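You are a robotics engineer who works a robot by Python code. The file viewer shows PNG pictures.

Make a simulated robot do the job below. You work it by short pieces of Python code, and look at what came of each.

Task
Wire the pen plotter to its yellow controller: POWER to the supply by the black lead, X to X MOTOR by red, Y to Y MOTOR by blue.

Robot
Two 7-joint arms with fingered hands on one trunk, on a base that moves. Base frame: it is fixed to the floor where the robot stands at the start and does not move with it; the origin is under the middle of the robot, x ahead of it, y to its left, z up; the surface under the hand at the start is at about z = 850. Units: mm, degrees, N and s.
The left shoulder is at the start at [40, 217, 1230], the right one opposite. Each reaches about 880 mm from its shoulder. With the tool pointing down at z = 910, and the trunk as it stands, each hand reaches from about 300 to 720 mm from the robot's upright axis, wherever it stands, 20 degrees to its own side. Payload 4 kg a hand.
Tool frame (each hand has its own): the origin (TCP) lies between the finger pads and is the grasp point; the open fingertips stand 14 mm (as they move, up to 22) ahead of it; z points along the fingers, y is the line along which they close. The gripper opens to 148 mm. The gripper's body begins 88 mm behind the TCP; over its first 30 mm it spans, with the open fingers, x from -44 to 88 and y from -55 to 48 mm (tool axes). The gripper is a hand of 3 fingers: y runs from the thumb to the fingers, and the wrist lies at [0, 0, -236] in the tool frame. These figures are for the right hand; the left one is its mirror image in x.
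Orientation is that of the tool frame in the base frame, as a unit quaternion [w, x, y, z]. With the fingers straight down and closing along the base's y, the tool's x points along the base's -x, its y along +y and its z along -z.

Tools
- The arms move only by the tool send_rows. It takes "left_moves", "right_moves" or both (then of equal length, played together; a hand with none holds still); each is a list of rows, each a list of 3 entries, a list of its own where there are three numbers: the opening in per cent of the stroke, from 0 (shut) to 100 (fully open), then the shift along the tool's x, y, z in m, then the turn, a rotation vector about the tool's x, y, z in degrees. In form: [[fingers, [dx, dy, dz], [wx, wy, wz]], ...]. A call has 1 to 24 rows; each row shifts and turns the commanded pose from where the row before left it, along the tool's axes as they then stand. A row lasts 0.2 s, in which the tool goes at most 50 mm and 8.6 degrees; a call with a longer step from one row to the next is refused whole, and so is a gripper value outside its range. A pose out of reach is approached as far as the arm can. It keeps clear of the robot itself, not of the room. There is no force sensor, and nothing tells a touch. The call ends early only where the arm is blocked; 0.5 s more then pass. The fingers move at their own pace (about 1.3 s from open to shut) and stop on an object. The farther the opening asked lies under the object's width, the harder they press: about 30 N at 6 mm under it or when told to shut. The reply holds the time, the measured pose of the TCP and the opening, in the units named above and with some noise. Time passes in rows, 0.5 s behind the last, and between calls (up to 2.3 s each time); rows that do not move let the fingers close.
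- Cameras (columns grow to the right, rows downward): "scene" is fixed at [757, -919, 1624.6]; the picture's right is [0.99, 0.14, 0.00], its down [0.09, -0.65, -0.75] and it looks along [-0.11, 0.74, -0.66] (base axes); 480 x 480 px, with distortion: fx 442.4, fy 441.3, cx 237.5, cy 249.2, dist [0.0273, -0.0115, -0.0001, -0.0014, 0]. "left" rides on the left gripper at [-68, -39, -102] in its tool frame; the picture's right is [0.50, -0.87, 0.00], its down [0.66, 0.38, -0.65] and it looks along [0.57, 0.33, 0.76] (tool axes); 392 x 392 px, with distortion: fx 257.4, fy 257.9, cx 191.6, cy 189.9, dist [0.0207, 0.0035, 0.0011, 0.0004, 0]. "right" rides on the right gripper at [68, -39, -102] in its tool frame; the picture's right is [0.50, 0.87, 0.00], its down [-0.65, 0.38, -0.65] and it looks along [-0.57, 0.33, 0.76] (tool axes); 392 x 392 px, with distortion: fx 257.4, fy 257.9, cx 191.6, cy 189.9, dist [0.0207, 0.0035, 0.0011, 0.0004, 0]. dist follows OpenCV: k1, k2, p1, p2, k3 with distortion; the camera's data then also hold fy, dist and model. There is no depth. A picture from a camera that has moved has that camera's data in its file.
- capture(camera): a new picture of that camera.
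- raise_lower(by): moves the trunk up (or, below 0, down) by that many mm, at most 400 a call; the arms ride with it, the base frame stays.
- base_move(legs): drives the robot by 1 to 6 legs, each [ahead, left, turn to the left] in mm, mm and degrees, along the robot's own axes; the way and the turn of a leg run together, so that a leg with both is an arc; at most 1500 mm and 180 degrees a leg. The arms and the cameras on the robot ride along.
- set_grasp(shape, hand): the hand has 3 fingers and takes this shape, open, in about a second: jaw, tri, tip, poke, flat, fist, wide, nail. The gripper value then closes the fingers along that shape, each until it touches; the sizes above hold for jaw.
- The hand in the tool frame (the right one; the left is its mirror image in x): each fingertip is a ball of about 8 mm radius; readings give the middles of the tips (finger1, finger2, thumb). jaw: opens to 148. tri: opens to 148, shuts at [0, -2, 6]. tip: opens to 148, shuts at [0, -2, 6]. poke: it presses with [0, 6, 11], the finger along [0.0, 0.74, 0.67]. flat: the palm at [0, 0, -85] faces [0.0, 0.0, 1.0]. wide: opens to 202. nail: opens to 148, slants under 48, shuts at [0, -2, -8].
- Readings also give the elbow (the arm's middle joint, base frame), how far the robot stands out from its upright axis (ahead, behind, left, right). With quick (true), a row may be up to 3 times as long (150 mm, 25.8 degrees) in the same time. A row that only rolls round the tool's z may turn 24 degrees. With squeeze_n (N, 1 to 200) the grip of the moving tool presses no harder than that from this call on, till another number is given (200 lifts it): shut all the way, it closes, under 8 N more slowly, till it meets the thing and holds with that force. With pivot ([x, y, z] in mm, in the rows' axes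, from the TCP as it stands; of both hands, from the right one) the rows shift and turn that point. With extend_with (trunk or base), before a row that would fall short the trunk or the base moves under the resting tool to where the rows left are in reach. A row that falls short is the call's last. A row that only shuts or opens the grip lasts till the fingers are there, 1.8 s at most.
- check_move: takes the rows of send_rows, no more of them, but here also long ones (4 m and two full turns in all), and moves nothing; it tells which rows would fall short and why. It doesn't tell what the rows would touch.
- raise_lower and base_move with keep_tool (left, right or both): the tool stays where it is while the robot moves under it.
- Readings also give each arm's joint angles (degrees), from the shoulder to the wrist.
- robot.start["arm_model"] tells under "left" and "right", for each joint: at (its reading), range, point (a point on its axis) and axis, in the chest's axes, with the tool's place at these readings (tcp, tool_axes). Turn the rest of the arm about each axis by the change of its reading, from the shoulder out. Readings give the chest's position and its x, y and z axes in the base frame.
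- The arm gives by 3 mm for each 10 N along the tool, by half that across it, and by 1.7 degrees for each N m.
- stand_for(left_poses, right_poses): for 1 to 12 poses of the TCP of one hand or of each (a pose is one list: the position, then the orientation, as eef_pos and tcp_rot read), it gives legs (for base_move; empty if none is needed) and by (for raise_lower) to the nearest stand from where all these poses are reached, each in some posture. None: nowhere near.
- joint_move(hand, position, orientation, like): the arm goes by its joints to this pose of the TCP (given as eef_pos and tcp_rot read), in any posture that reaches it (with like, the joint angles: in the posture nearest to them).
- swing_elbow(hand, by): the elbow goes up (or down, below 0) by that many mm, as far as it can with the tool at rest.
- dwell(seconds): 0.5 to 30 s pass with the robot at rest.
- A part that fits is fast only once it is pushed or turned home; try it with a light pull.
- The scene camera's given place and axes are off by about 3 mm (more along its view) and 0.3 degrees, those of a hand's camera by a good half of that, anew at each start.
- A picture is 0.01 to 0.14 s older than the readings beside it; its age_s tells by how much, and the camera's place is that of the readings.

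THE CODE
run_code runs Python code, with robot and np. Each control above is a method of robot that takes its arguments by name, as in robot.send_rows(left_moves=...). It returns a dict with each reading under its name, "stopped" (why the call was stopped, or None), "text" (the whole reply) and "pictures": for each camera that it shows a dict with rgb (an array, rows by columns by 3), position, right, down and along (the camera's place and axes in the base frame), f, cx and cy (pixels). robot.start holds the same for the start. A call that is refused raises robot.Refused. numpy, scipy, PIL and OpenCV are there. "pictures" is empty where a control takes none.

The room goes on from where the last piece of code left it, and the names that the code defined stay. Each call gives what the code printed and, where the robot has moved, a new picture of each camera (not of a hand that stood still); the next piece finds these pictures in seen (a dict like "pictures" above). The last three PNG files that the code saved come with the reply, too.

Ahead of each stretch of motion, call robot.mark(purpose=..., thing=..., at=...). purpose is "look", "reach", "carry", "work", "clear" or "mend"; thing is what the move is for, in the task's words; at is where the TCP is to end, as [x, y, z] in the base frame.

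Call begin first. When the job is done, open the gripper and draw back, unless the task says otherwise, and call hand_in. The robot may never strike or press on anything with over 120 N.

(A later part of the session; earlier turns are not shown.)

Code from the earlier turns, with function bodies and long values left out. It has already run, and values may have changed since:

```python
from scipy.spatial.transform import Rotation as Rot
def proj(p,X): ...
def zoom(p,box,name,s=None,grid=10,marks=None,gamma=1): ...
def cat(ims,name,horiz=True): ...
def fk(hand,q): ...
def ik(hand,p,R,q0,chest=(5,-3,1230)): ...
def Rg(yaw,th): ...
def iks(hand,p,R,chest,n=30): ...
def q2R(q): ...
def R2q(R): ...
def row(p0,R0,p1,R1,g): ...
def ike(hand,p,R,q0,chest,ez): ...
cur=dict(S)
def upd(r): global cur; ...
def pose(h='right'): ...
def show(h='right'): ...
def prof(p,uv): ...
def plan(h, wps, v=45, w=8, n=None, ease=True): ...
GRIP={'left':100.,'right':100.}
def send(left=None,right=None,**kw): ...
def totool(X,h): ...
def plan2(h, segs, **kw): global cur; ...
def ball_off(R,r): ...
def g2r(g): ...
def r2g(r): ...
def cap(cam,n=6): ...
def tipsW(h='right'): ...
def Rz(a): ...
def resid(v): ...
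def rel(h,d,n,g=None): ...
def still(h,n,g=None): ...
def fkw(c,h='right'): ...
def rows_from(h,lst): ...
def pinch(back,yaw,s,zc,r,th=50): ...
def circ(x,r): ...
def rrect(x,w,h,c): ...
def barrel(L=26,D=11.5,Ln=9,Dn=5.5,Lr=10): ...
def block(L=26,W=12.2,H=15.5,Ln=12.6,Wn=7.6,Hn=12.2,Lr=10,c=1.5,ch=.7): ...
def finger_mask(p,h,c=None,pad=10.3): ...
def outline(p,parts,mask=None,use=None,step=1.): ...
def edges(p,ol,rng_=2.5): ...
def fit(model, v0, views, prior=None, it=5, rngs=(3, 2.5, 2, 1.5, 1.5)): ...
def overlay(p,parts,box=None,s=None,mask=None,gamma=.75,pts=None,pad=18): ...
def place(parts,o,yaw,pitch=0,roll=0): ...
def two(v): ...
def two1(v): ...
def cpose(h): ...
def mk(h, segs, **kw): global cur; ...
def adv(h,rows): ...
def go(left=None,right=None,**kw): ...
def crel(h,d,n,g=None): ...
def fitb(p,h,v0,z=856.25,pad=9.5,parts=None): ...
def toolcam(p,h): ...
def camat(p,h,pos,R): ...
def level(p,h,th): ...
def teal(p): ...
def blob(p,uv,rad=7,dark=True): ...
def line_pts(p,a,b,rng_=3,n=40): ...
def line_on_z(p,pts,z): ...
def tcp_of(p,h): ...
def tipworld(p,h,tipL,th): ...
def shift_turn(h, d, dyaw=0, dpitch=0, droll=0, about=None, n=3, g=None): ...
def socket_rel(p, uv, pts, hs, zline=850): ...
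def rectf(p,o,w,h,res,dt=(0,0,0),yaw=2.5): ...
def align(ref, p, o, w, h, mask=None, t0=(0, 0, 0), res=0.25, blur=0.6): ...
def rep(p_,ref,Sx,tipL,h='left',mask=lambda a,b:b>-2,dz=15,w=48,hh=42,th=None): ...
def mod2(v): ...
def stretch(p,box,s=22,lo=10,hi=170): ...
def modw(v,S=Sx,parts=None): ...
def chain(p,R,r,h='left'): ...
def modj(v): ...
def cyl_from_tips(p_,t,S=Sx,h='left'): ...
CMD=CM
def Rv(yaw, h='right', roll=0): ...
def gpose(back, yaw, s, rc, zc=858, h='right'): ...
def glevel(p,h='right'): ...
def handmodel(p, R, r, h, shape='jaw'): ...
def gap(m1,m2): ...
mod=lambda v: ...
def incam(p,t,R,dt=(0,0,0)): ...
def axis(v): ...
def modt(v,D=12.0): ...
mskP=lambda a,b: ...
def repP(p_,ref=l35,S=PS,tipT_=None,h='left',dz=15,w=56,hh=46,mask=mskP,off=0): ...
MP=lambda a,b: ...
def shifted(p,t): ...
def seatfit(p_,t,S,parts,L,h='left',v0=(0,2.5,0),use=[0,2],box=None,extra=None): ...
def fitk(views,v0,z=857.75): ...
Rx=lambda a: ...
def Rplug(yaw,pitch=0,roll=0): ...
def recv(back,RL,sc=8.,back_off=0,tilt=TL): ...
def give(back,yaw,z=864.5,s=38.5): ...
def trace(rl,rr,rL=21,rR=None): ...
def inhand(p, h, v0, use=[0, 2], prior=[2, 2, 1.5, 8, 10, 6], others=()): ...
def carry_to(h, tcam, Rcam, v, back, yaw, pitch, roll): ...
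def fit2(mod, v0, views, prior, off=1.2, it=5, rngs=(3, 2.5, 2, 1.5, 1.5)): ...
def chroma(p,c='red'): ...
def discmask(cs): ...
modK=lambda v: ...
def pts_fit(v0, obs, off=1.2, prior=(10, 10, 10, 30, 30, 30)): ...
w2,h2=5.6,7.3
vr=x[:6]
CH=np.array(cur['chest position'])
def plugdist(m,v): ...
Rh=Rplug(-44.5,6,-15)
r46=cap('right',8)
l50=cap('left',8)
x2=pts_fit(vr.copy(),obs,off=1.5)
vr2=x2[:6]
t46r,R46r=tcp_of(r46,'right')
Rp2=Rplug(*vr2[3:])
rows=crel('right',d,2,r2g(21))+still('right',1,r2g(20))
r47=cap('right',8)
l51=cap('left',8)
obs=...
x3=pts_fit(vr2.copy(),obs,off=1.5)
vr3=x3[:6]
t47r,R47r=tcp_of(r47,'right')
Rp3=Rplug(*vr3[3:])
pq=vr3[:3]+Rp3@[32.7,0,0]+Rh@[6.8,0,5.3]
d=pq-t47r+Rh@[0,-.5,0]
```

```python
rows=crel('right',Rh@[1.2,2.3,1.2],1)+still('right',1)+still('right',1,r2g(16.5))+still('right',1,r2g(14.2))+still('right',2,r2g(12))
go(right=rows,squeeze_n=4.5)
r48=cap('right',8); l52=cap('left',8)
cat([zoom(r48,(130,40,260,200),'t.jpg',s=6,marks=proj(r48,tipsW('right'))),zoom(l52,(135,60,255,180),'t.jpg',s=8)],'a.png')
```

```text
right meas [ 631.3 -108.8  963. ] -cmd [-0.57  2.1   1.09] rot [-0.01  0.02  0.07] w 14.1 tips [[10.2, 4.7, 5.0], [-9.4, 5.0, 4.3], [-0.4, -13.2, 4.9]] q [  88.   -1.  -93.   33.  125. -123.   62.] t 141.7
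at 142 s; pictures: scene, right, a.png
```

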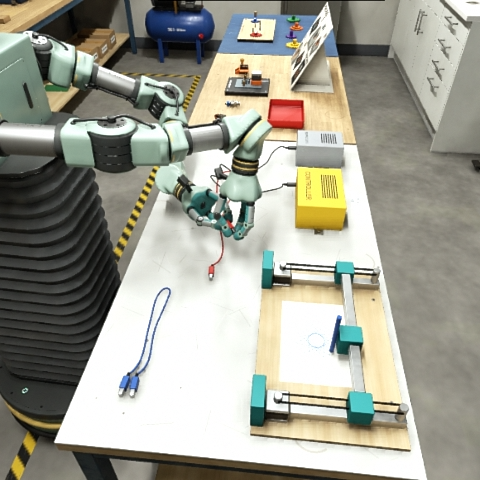

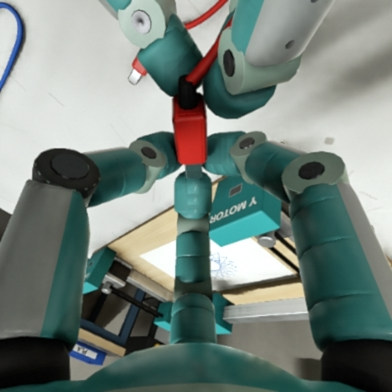

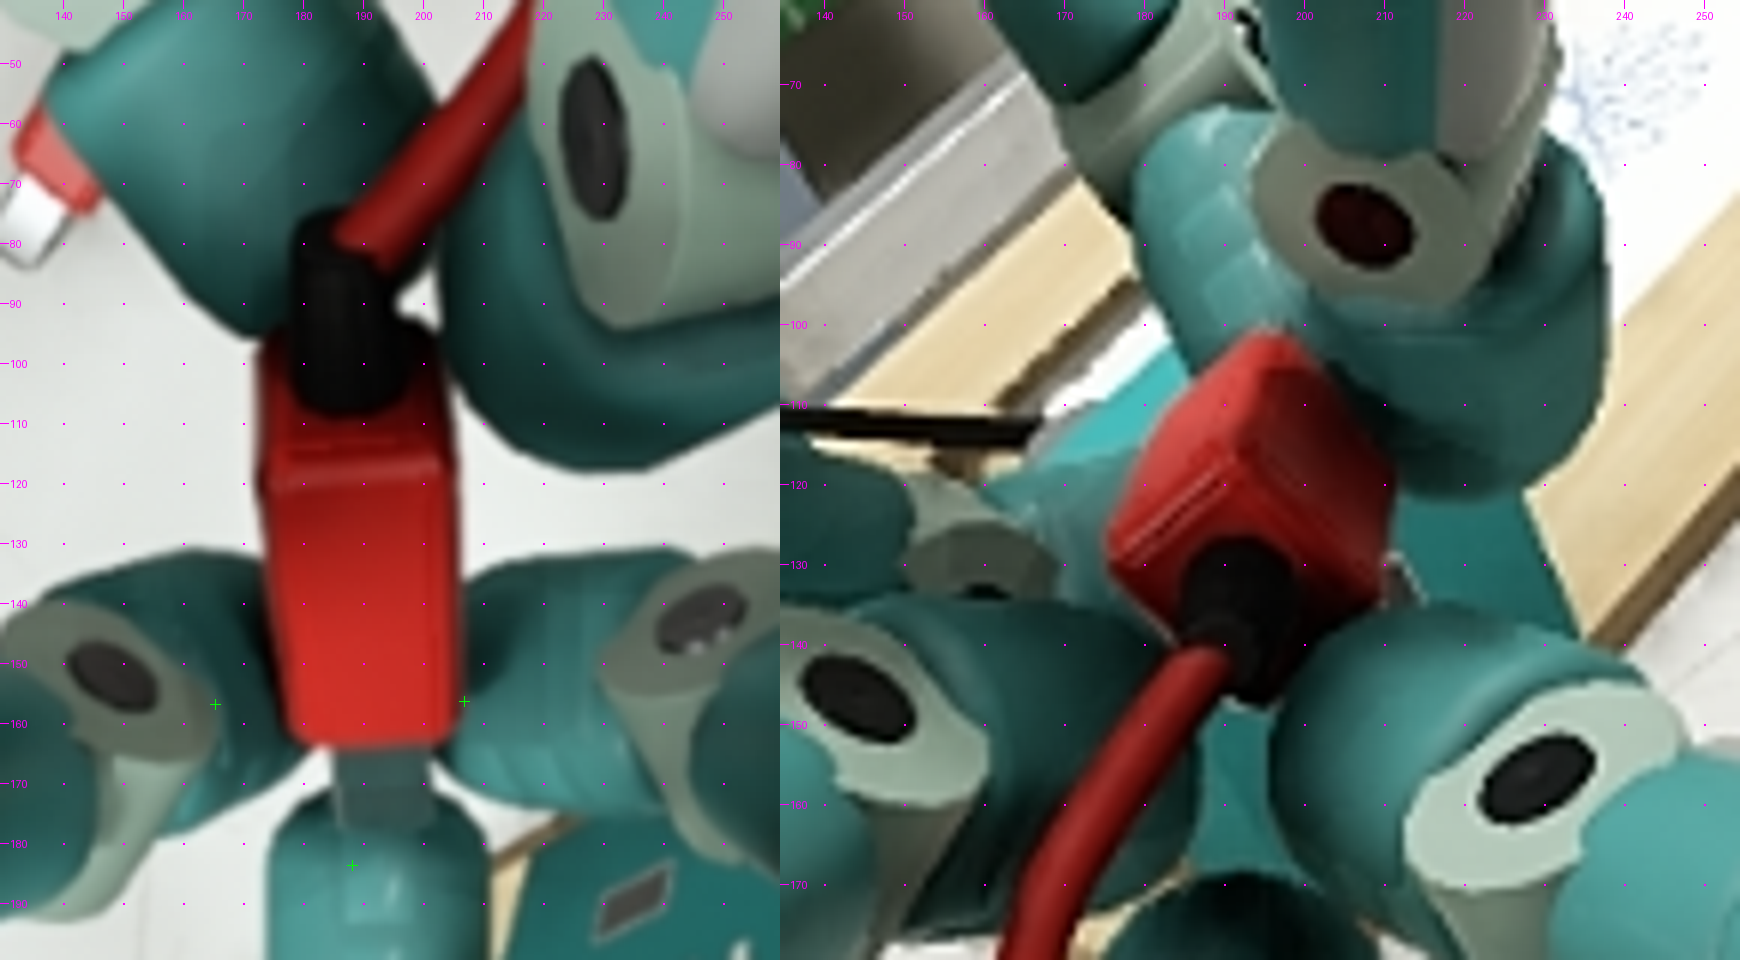

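```python
obs=[(0,r48,[.4,-w2,h2],(174.5,120),1),(0,r48,[26.5,-w2,h2],(179.5,162.5),1),(0,r48,[.4,w2,h2],(203.5,117),1),(0,r48,[26.5,w2,h2],(204.5,161.5),1),
     (0,r48,[39.3,-3.6,6],(186.3,177.5),.8),(0,r48,[39.3,3.6,6],(201,176.5),.8),(0,r48,[-10,0,0],(185,81),1.5),(0,r48,[.4,-w2,-h2],(172.5,96),1.5),
     (1,l52,[.4,-w2,h2],(191.3,117),1),(1,l52,[26.5,-w2,h2],(196.5,101.5),.8),(1,l52,[.4,w2,h2],(176.3,129.5),1),(1,l52,[.4,-w2,-h2],(208.5,134),1.5),(1,l52,[26.5,-w2,-h2],(211,119.5),1),(1,l52,[-10,0,0],(190,141),1.5)]
x4=pts_fit(vr3.copy(),obs,off=1.5); vr4=x4[:6]
t48r,R48r=tcp_of(r48,'right'); Rp4=Rplug(*vr4[3:])
print('right tips in plug frame',(t48r+np.array(cur['right_fingertips'])@R48r.T-vr4[:3])@Rp4)
t52,R52=tcp_of(l52,'left'); print('left tips',(t52+x4[6:9]+np.array(cur['left_fingertips'])@R52.T-vr4[:3])@Rp4)
cat([overlay(r48,modK(vr4),s=6,box=(130,40,260,200)),overlay(shifted(l52,x4[6:9]),modK(vr4),s=8,box=(135,60,255,180))],'a.png')
```

```text
[605.54 -81.95 963.78 -45.18 -10.09 -17.41  -2.5    0.93  -0.12] [0.37 0.76 1.12 0.48 0.66 1.29 1.14 0.75 0.9 ] [-0.8 -0.2  0.9  1.  -0.4  0.3 -0.1  0.1  0.4 -0.4 -0.3 -0.5  0.3  0.8
  0.5 -0.4 -0.1 -1.1 -0.8 -1.2 -1.3  0.7  1.4  2.3  1.4  0.1  0.5  0.9]
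right tips in plug frame [[ 32.48   8.77   0.63]
 [ 48.17  -2.     5.39]
 [ 31.42 -11.99  -0.29]]
left tips [[ -8.28  13.86   0.23]
 [ -5.88  18.08 -18.76]
 [ -7.09   0.29 -13.87]]
at 142 s; pictures: a.png
```

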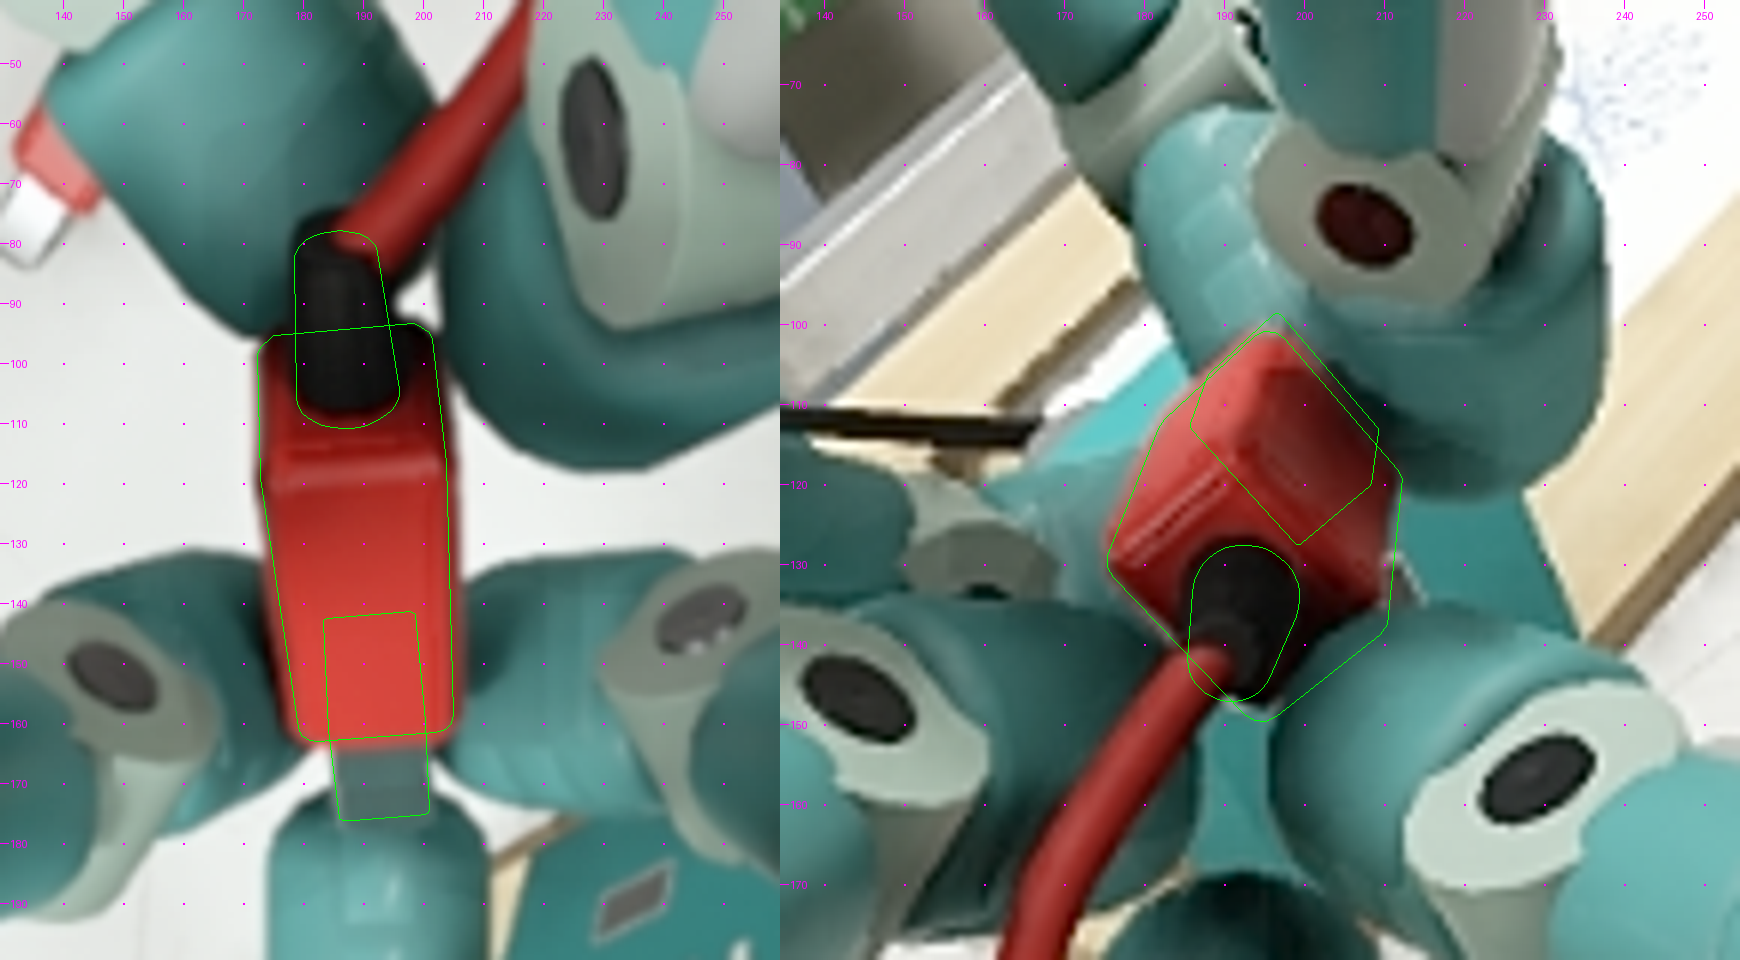

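```python
vq=vr4.copy(); vq[:3]-=x4[6:9]; vq[2]+=-1; vq[4]=-7   # in the left camera's frame, allowing for some droop
pf,Rf=recv(vq[:3],Rplug(*vq[3:]),sc=8.5); bl=t52-CMD['left'][0]; print(bl)
pn=pf-17*Rf[:,2]-.5*bl
p,R=cpose('left'); g=r2g(21)
rl=[[g,[0,0,-.002],[0,0,0]]]*2
keep=CMD['left']; CMD['left']=adv('left',rl); GRIP['left']=g
rl=rl+mk('left',[[(pn,Rf,g)]],n=4); CMD['left']=keep
mR=handmodel(*pose('right'),11.6,'right'); vq4=vr4.copy(); vq4[:3]-=x4[6:9]
for g_,d_,w_ in rl:
    p=p+R@np.array(d_)*1000; R=R@Rot.from_rotvec(np.radians(w_)).as_matrix(); m=handmodel(p+bl,R,21,'left'); print(p.round(),plugdist(m,vq4),gap(m,mR)[:2])
print(gap(handmodel(pf,Rf,21,'left'),mR)); print(robot.check_move(left_moves=rl)['text'])
```

```text
[ 1.45  1.69 -1.93]
[598. -68. 954.] ('th0', np.float64(4.1)) [(('f10', 'f11'), np.float64(13.7)), (('f10', 'f10'), np.float64(16.2))]
[597. -66. 954.] ('th0', np.float64(5.7)) [(('f10', 'f11'), np.float64(15.6)), (('f10', 'f10'), np.float64(18.2))]
[597. -68. 956.] ('th0', np.float64(4.1)) [(('f10', 'f11'), np.float64(14.8)), (('f10', 'f10'), np.float64(17.6))]
[596. -72. 960.] ('th0', np.float64(3.2)) [(('f10', 'f11'), np.float64(13.7)), (('th0', 'th0'), np.float64(14.7))]
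[595. -75. 965.] ('th0', np.float64(5.2)) [(('th0', 'th0'), np.float64(9.3)), (('th0', 'th1'), np.float64(9.3))]
[595. -77. 967.] ('f10', np.float64(5.6)) [(('th0', 'th0'), np.float64(6.8)), (('th0', 'th1'), np.float64(6.8))]
[(('th0', 'th0'), np.float64(-7.0)), (('th0', 'th1'), np.float64(-5.8)), (('f10', 'f11'), np.float64(-1.4))]
every row is in reach
left fingertips at the last pose, as now bent (base frame): [[606.0, -74.0, 973.0], [600.0, -77.0, 956.0], [595.0, -89.0, 968.0]]
at 142 s; pictures: scene
```

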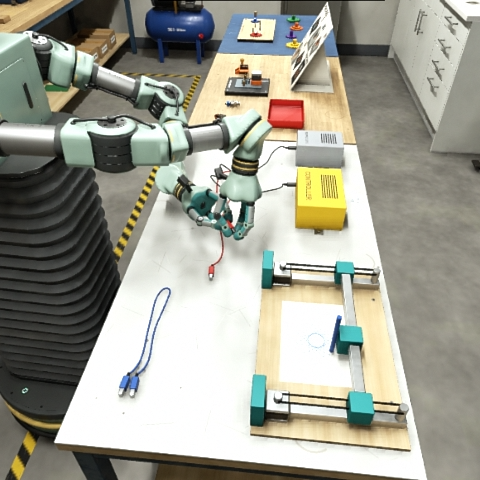

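```python
robot.mark(purpose='mend',thing='red lead, first plug',at=[float(x) for x in pf])
go(left=rl,squeeze_n=6)
r49=cap('right',8); l53=cap('left',8); show('right')
cat([overlay(r49,modK(vr4),s=6,box=(110,30,270,200)),overlay(l53,modK(vq4),s=8,box=(135,90,255,210))],'a.png')
```

```text
left meas [594.4 -77.1 967.2] -cmd [-0.79 -0.48  0.53] rot [ 0.04  0.27 -0.01] w 26.1 tips [[-18.0, 11.4, 5.7], [18.0, 10.4, 6.0], [0.4, -21.0, 5.6]] q [  66.   20. -100.  104.   -3.  -66. -141.] t 143.4
right [ 631.2 -109.   962.9] q [87.5, -1.2, -93.3, 32.7, 125.2, -123.3, 61.5] w 13.7 tips [[10.2, 4.7, 5.0], [-9.4, 5.0, 4.3], [-0.4, -13.2, 4.9]] elbow [405.9, -180.0, 1212.4] base [0.8, -0.5, 0.1] t 143.4
at 151 s; pictures: scene, left, a.png
```

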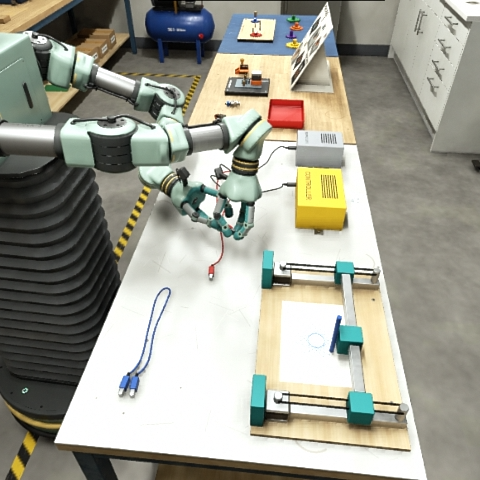

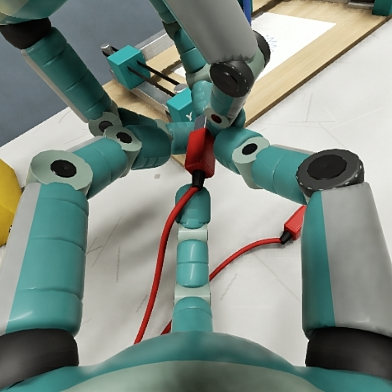

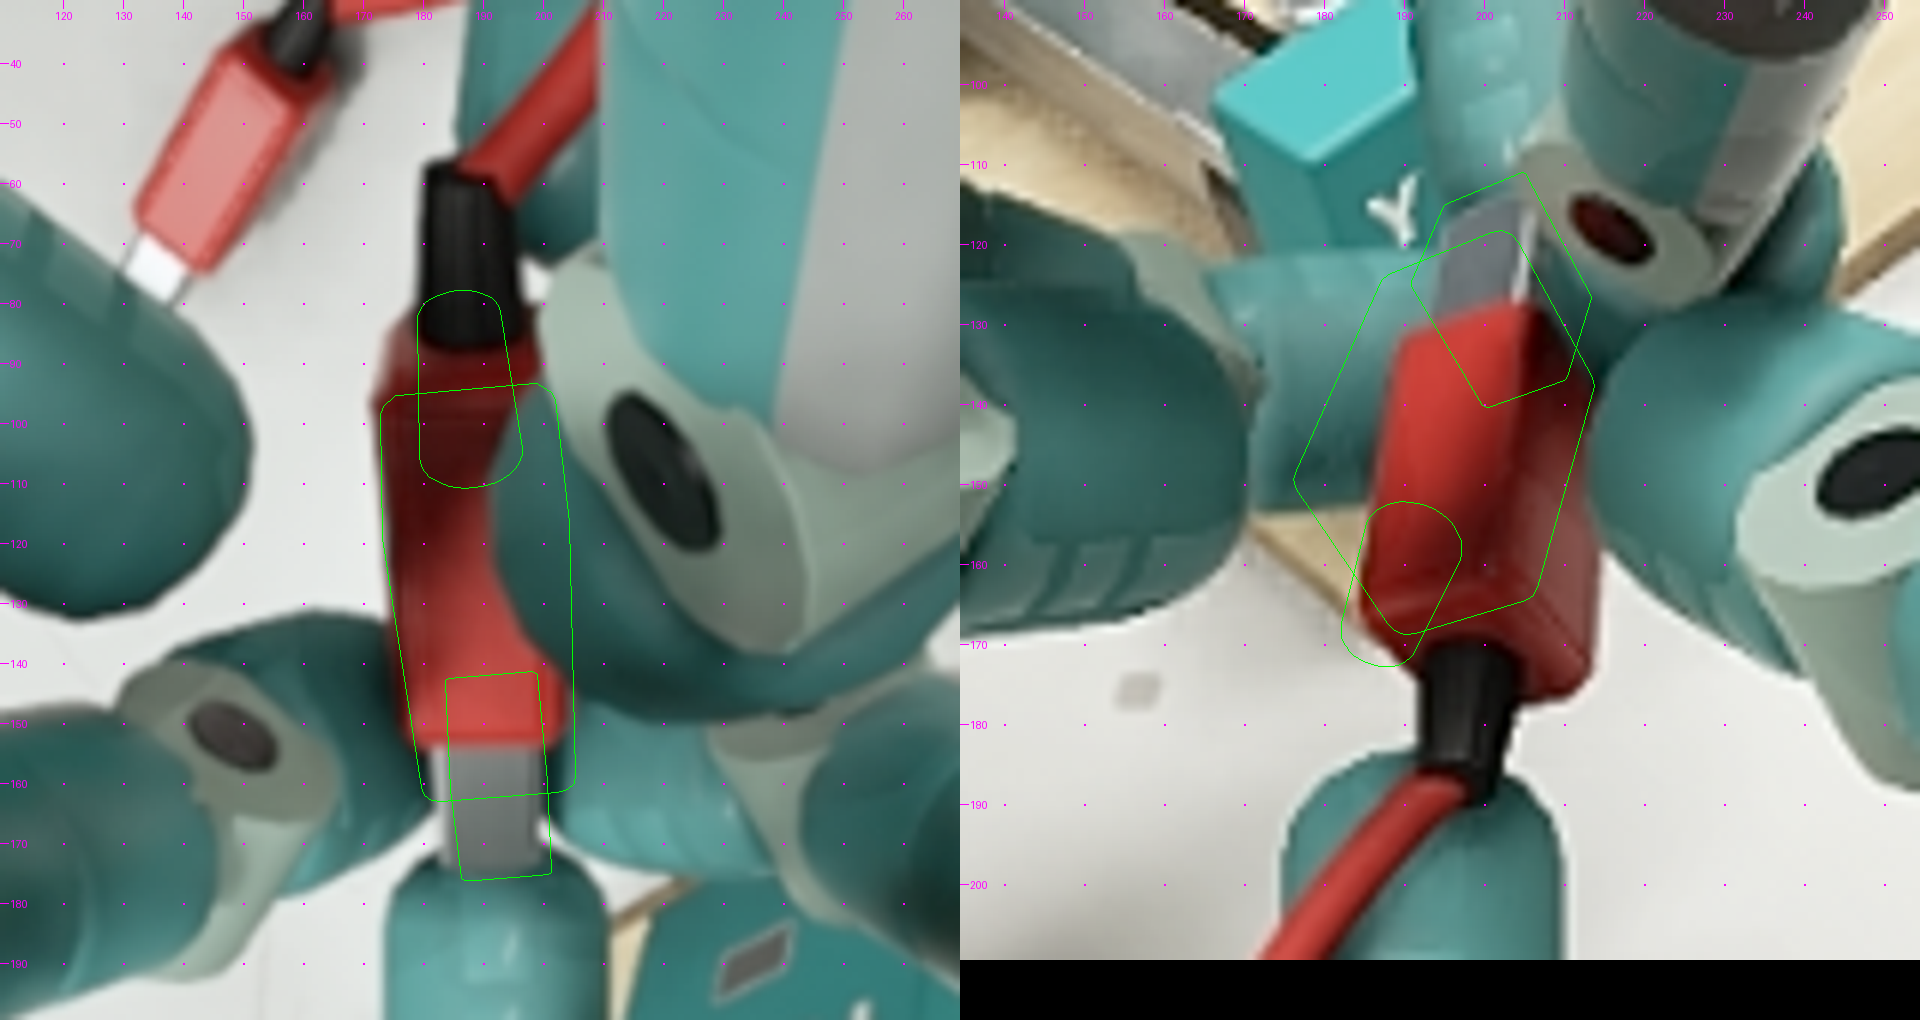

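```python
r50=cap('right',4); l54=cap('left',4)
print(robot.capture(camera='left')['time_s'] if 'time_s' in robot.capture(camera='left') else '')
cat([zoom(r50,(150,40,230,190),'t.jpg',s=7),zoom(l54,(165,105,235,200),'t.jpg',s=11,gamma=.7)],'a.png')
```

```text
at 151 s; pictures: a.png
```

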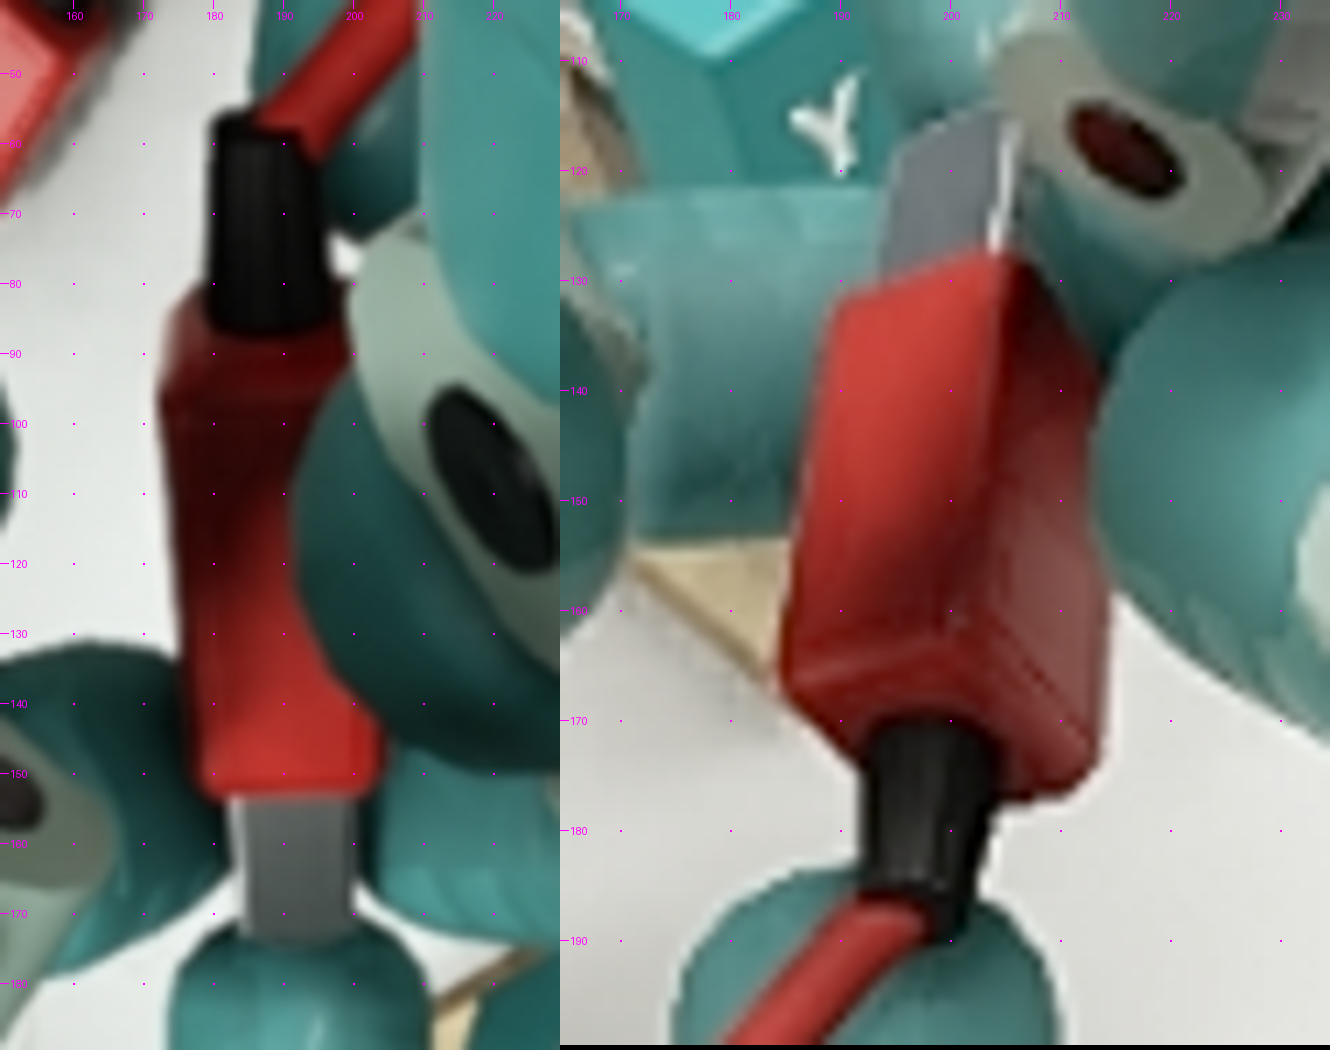

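```python
obs=[(1,r50,[.4,-w2,h2],(173,97),1),(1,r50,[26.5,-w2,h2],(178.7,152.3),1),(1,r50,[26.5,w2,h2],(203.3,152),1),
     (1,r50,[39.3,-3.6,6],(184,173),1),(1,r50,[39.3,3.6,6],(199.7,173),1),(1,r50,[-10,0,0],(186,57),1.5),(1,r50,[.4,-w2,-h2],(175,83),1.5),
     (0,l54,[.4,-w2,h2],(201,162.5),1),(0,l54,[26.5,-w2,h2],(205,128),.8),(0,l54,[.4,w2,h2],(185,166.3),.8),(0,l54,[26.5,w2,h2],(189.5,132),.8),(0,l54,[.4,-w2,-h2],(212.7,175),.8),(0,l54,[-10,0,0],(197,186),1.2),
     (0,l54,[39.3,-3.6,6],(205.3,114.7),.8),(0,l54,[39.3,3.6,6],(195.7,117.7),.8)]
x5=pts_fit(np.array([606,-82,954,-45,8,-17.]),obs,off=1.5); vr5=x5[:6]
t54,R54=tcp_of(l54,'left'); t50,R50=tcp_of(r50,'right'); Rp5=Rplug(*vr5[3:])
print('right tips in plug frame',(t50+x5[6:9]+np.array(cur['right_fingertips'])@R50.T-vr5[:3])@Rp5)
print('left tips',(t54+np.array(cur['left_fingertips'])@R54.T-vr5[:3])@Rp5)
cat([overlay(shifted(r50,x5[6:9]),modK(vr5),s=7,box=(150,40,230,190)),overlay(l54,modK(vr5),s=11,box=(165,105,235,200))],'a.png')
mR=handmodel(t50+x5[6:9],R50,11.6,'right')
for sc in (6.5,7.5,8.5):
  for dp in (0,4):
    pf,Rf=recv(vr5[:3],Rplug(vr5[3],vr5[4]+dp,vr5[5]),sc=sc); m=handmodel(pf,Rf,20,'left'); print(sc,dp,gap(m,mR),'low',(m[0][:,2]-m[1]).min().round(),ike('left',pf,Rf,cur['left_joint angles'],CH,1070)[0].round())
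```

```text
[604.64 -82.93 954.16 -42.2    3.92 -14.98   2.92  -1.53  -1.43] [1.02 0.5  1.13 0.47 0.84 1.57 0.89 0.59 0.91] [ 0.  -0.7 -0.1  0.4 -0.2 -0.3  0.9 -0.2 -0.2 -0.8  0.   2.5 -0.1 -0.3
  0.6 -0.7  0.8 -1.7 -1.6  0.2 -0.3  0.2  0.9  2.  -0.   1.   0.2 -0.7
 -0.5  0.2]
right tips in plug frame [[ 35.22   9.05   0.45]
 [ 51.83  -1.31   1.57]
 [ 34.43 -11.74   0.58]]
left tips [[ -4.9    9.37  28.81]
 [-11.55   6.85  -6.49]
 [ -0.75 -22.9   10.65]]
6.5 0 [(('th0', 'th0'), np.float64(3.4)), (('th0', 'th1'), np.float64(4.4)), (('f10', 'f11'), np.float64(9.8))] low 891.0 [  65.   14. -110.   93.  -19.  -74. -119.]
6.5 4 [(('th0', 'th0'), np.float64(3.4)), (('th0', 'th1'), np.float64(4.1)), (('f10', 'f11'), np.float64(10.6))] low 875.0 [  66.   13. -113.   91.  -23.  -77. -111.]
7.5 0 [(('th0', 'th0'), np.float64(2.5)), (('th0', 'th1'), np.float64(3.6)), (('f10', 'f11'), np.float64(8.9))] low 891.0 [  65.   14. -109.   93.  -19.  -73. -119.]
7.5 4 [(('th0', 'th0'), np.float64(2.5)), (('th0', 'th1'), np.float64(3.3)), (('f10', 'f11'), np.float64(9.7))] low 875.0 [  66.   13. -113.   90.  -23.  -77. -111.]
8.5 0 [(('th0', 'th0'), np.float64(1.6)), (('th0', 'th1'), np.float64(2.9)), (('f10', 'f11'), np.float64(8.1))] low 891.0 [  65.   14. -109.   93.  -19.  -73. -119.]
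8.5 4 [(('th0', 'th0'), np.float64(1.5)), (('th0', 'th1'), np.float64(2.5)), (('f10', 'f11'), np.float64(8.9))] low 876.0 [  66.   13. -113.   90.  -23.  -77. -111.]
at 151 s; pictures: a.png
```

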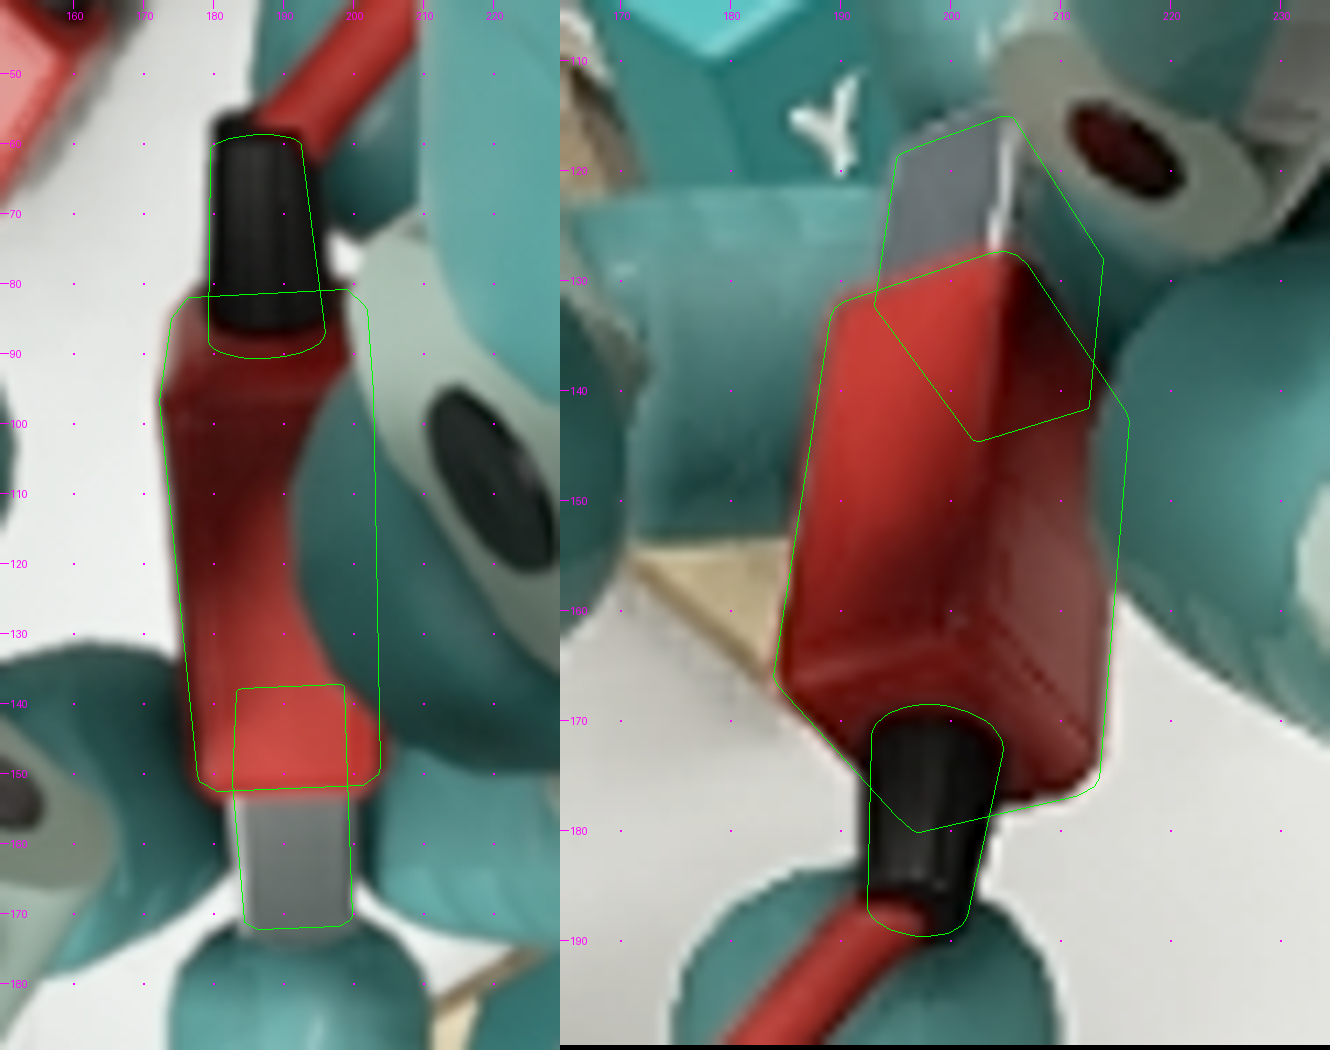

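```python
pf,Rf=recv(vr5[:3],Rplug(vr5[3],vr5[4]+1,vr5[5]),sc=8.5); bl=t54-CMD['left'][0]; print(bl)
pn=pf-11*Rf[:,2]-.7*bl
go(left=mk('left',[[(pn,Rf,None)]],n=3),squeeze_n=6)
r51=cap('right',3); l55=cap('left',3)
cat([overlay(shifted(r51,x5[6:9]),modK(vr5),s=6,box=(110,30,270,200)),overlay(l55,modK(vr5),s=8,box=(135,95,255,215))],'a.png')
```

```text
[ 0.21  1.32 -0.42]
left meas [599.3 -78.2 954.5] -cmd [2.25 1.93 0.14] rot [-0.03 -0.03  0.17] w 26.0 tips [[-18.0, 11.4, 5.7], [18.0, 10.4, 6.0], [0.4, -21.0, 5.6]] q [  57.   17.  -98.   96.  -26.  -67. -130.] t 152.0
at 152 s; pictures: scene, left, a.png
```

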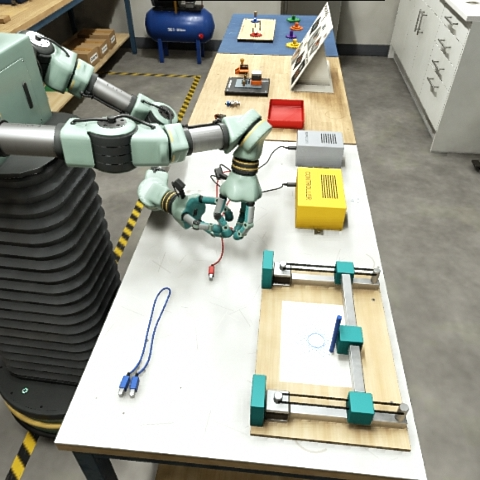

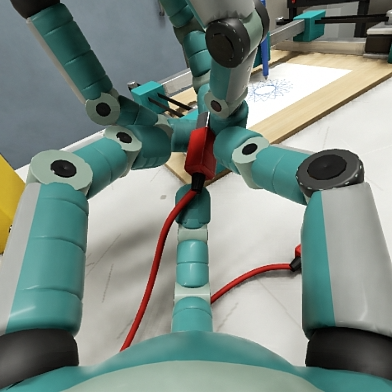

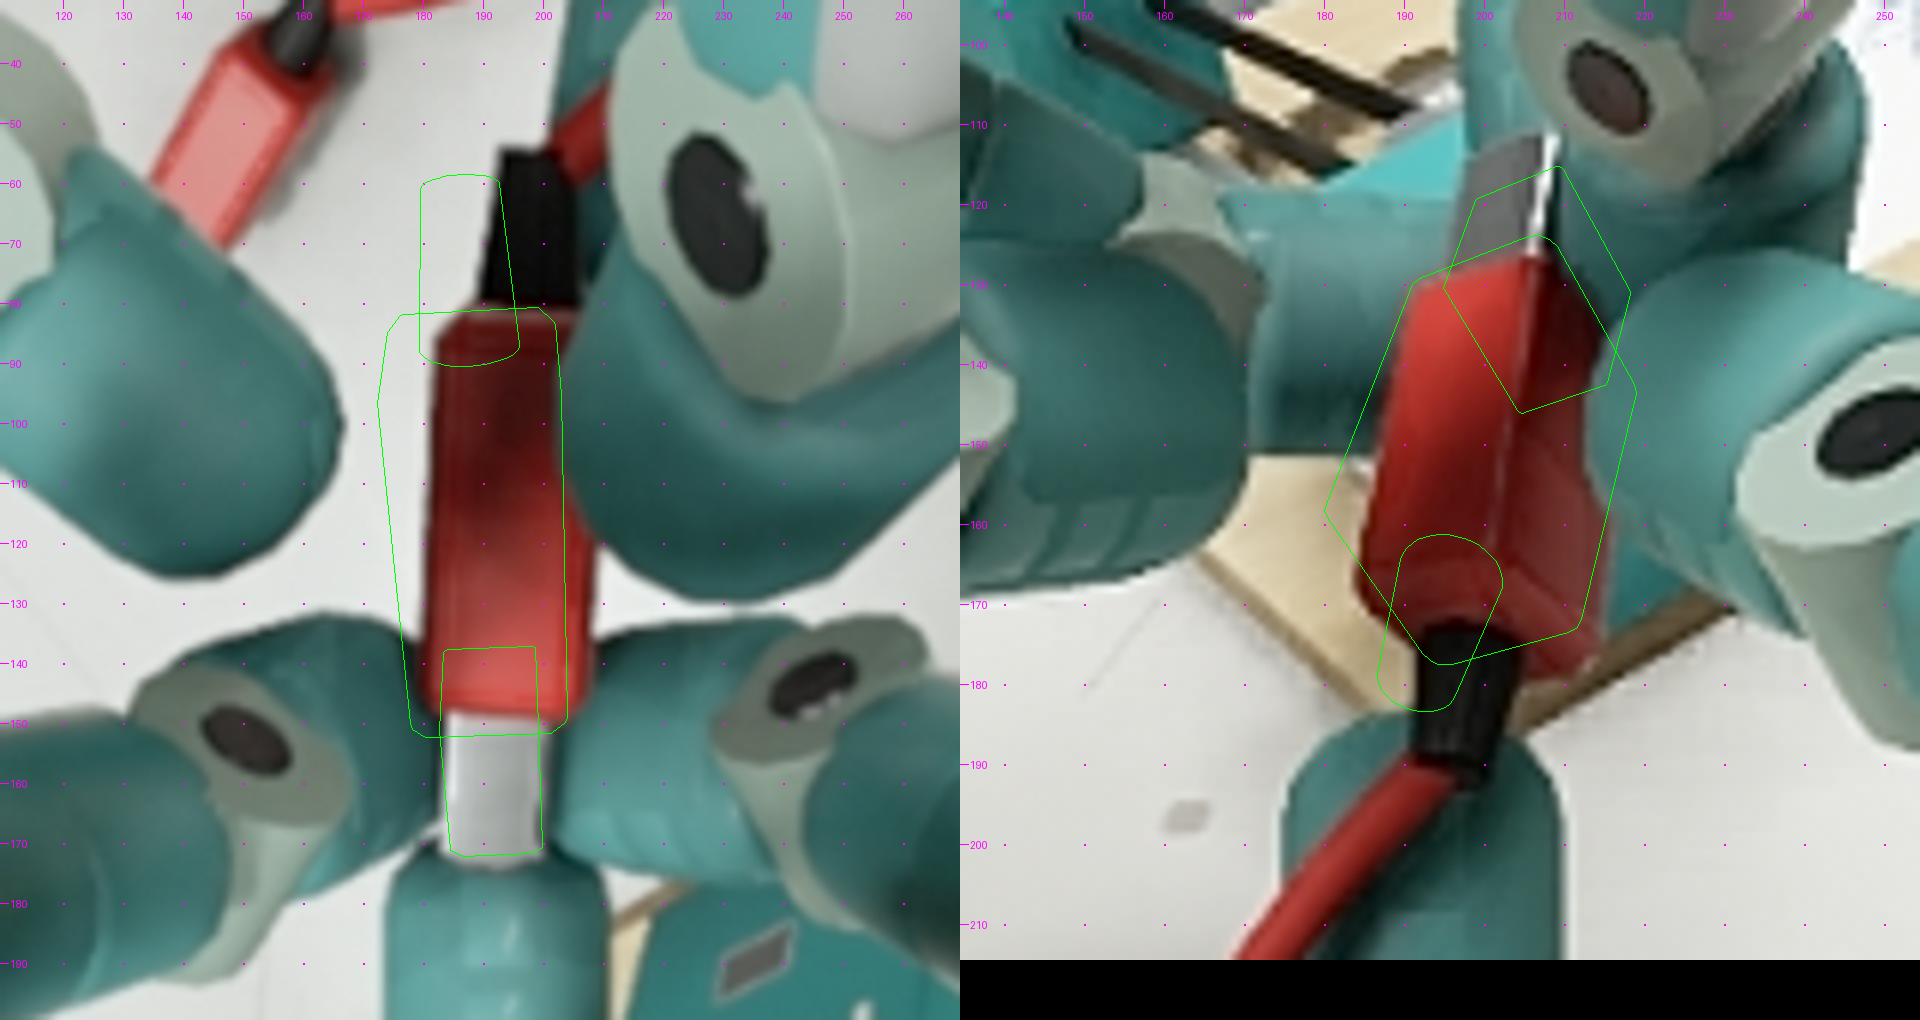

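```python
r52=cap('right',6); l56=cap('left',6)
obs=[(1,r52,[.4,-w2,h2],(182.3,87),1.2),(1,r52,[26.5,-w2,h2],(180.5,146.5),1),(1,r52,[26.5,w2,h2],(206.3,147.7),1),
     (1,r52,[39.3,-3.6,6],(183,172),1),(1,r52,[39.3,3.6,6],(199.3,172.7),1),(1,r52,[-10,0,0],(199,54.5),1.2),
     (0,l56,[.4,-w2,h2],(201.7,165),1),(0,l56,[26.5,-w2,h2],(206.7,126.5),.8),(0,l56,[.4,w2,h2],(184.3,168),.8),(0,l56,[26.5,w2,h2],(191.3,130),.8),(0,l56,[.4,-w2,-h2],(213.3,177.7),.8),(0,l56,[-10,0,0],(195.5,189),1.2),
     (0,l56,[39.3,-3.6,6],(208.5,111.3),.8),(0,l56,[39.3,3.6,6],(198.5,114.7),.8)]
x6=pts_fit(np.array([604,-81,947,-48,15,-15.]),obs,off=1.5); vr6=x6[:6]
t56,R56=tcp_of(l56,'left'); t52r,R52r=tcp_of(r52,'right'); Rp6=Rplug(*vr6[3:])
print('right tips in plug frame',(t52r+x6[6:9]+np.array(cur['right_fingertips'])@R52r.T-vr6[:3])@Rp6)
print('left tips',(t56+np.array(cur['left_fingertips'])@R56.T-vr6[:3])@Rp6)
cat([overlay(shifted(r52,x6[6:9]),modK(vr6),s=7,box=(150,40,230,190)),overlay(l56,modK(vr6),s=11,box=(165,105,235,200))],'a.png'); show('right')
```

```text
[607.15 -84.11 947.07 -43.63  19.29 -12.45   2.99  -2.46   0.01] [1.11 0.5  0.79 0.5  0.87 1.82 0.97 0.59 0.82] [ 0.1 -1.5  0.3  0.3 -1.   0.4  1.5 -0.4  0.1 -0.2 -0.9  1.9 -0.6 -0.5
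  1.5 -1.3 -1.7  0.  -0.5  0.4  0.8  1.5  0.2  1.1  0.5 -0.2 -0.2 -0.3]
right tips in plug frame [[ 35.53   9.21   0.7 ]
 [ 50.63   0.1   -3.07]
 [ 34.87 -11.13   0.56]]
left tips [[ -0.72  11.14  25.62]
 [ -8.42   8.5   -9.47]
 [  5.32 -20.49   6.86]]
right [ 631.2 -109.2  962.9] q [87.5, -1.2, -93.3, 32.7, 125.2, -123.3, 61.5] w 11.7 tips [[9.7, 5.7, 3.4], [-8.3, 5.0, 4.1], [0.7, -12.5, 4.7]] elbow [405.9, -180.0, 1212.4] base [0.8, -0.5, 0.1] t 152.0
at 152 s; pictures: a.png
```

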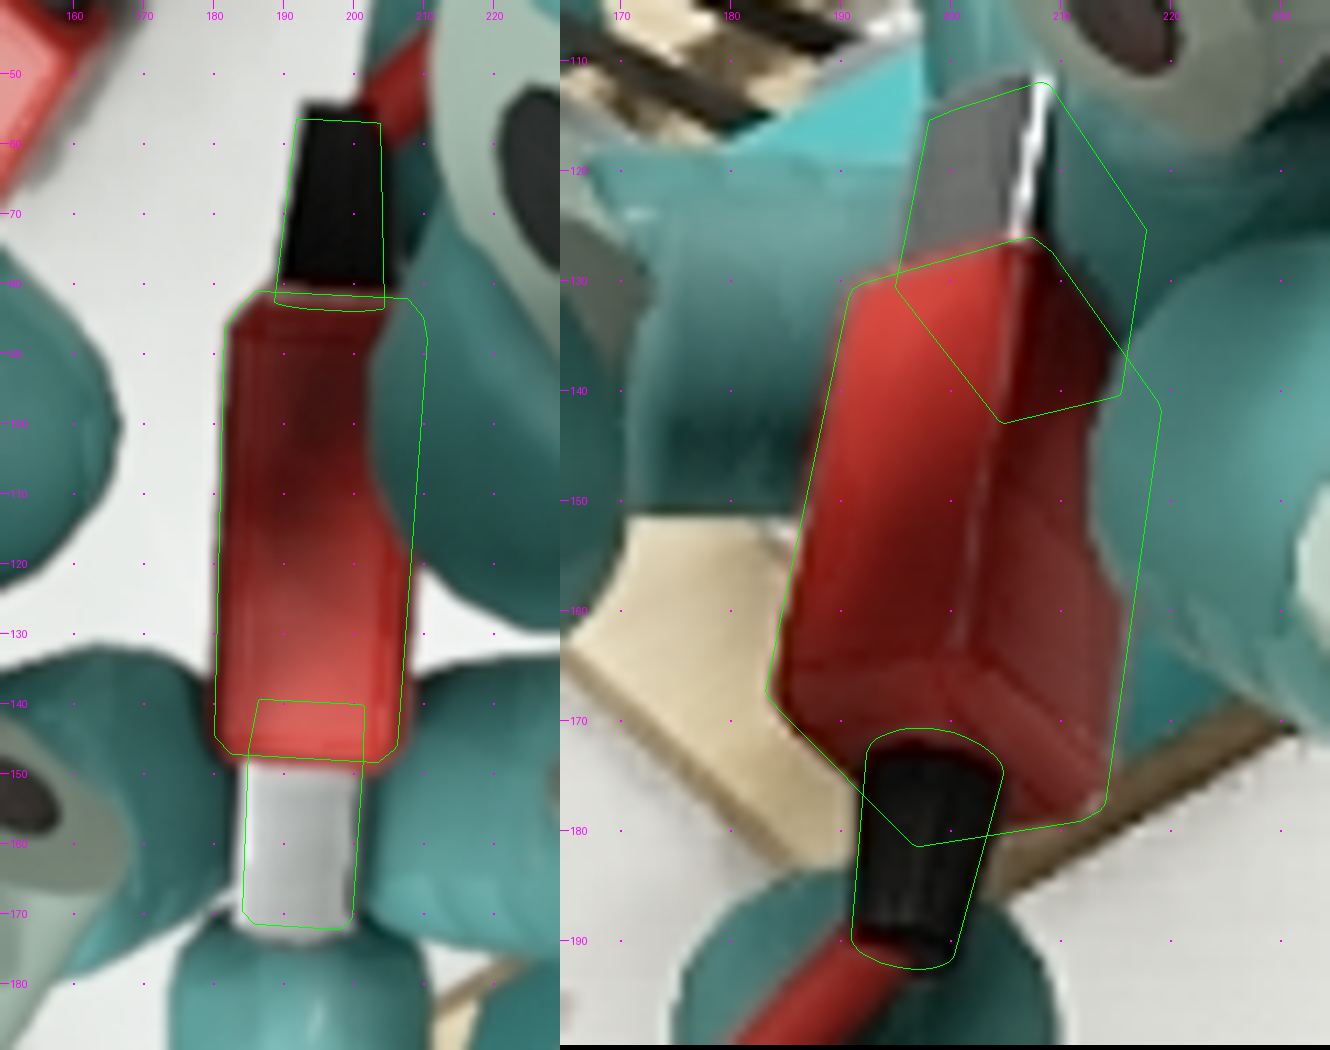

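```python
pR,RR=cpose('right'); Rh2=Rplug(-46,-9,-4); Q=Rh2@Rh.T
pinc=pR+RR@[np.cos(np.radians(-30))*5.7,np.sin(np.radians(-30))*5.7,4]   # pinch middle by the command
pR2=pinc+Q@(pR-pinc); RR2=Q@RR
pinw=vr6[:3]+Rp6@[35,0,0]; Rp7=Q@Rp6; b7=pinw-35*Rp7[:,0]; e=Rot.from_matrix(Rp7).as_euler('ZYX',degrees=True); v7=np.r_[b7,e[0],-e[1],e[2]]; print(v7)
pf,Rf=recv(b7,Rp7,sc=8.5); bl=t56-CMD['left'][0]; print(bl)
pn=pf-13*Rf[:,2]-.7*bl
rr=mk('right',[[(pR2,RR2,None)]],n=4); rl=mk('left',[[(pn,Rf,None)]],n=4)
print(robot.check_move(left_moves=rl,right_moves=rr)['text']); trace(rl,rr)
```

```text
[607.57 -81.08 956.06 -47.71   4.21  -1.33]
[ 3.19  2.13 -0.52]
every row is in reach
left fingertips at the last pose, as now bent (base frame): [[607.0, -70.0, 974.0], [608.0, -74.0, 938.0], [590.0, -98.0, 957.0]]
right fingertips at the last pose, as now bent (base frame): [[634.0, -100.0, 957.0], [637.0, -117.0, 955.0], [619.0, -114.0, 957.0]]
[597. -80. 955.] [ 632. -111.  962.] [(('th0', 'th0'), np.float64(9.3))] low 886.0 944.0
[597. -79. 955.] [ 632. -112.  961.] [(('th0', 'th0'), np.float64(11.4))] low 882.0 945.0
[597. -78. 956.] [ 632. -112.  961.] [(('th0', 'th0'), np.float64(13.4))] low 879.0 945.0
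[597. -77. 956.] [ 632. -112.  961.] [(('th0', 'th0'), np.float64(14.4))] low 878.0 944.0
at 152 s; pictures: scene
```

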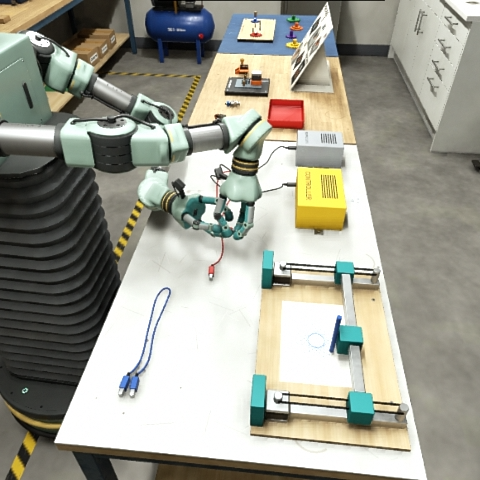

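```python
go(left=rl,right=rr,squeeze_n=5)
r53=cap('right',5); l57=cap('left',5)
cat([overlay(r53,modK(v7),s=6,box=(110,30,270,200)),overlay(l57,modK(v7),s=10,box=(150,100,245,195))],'a.png')
```

```text
left meas [597.5 -77.3 954.7] -cmd [ 0.9  -0.18 -1.06] rot [-0.13  0.22 -0.07] w 26.4 tips [[-18.0, 11.4, 5.7], [18.0, 10.4, 6.0], [0.4, -21.0, 5.6]] q [  60.   19. -104.   94.  -33.  -64. -133.] t 154.1
right meas [ 631.2 -111.8  961.9] -cmd [-0.74  0.46  1.38] rot [-0.17 -0.37  0.36] w 10.9 tips [[9.9, 5.6, 4.4], [-7.4, 3.5, 4.3], [0.7, -12.5, 4.7]] q [  87.    8.  -90.   38.  133. -114.   53.] t 154.1
at 154 s; pictures: scene, right, left, a.png
```

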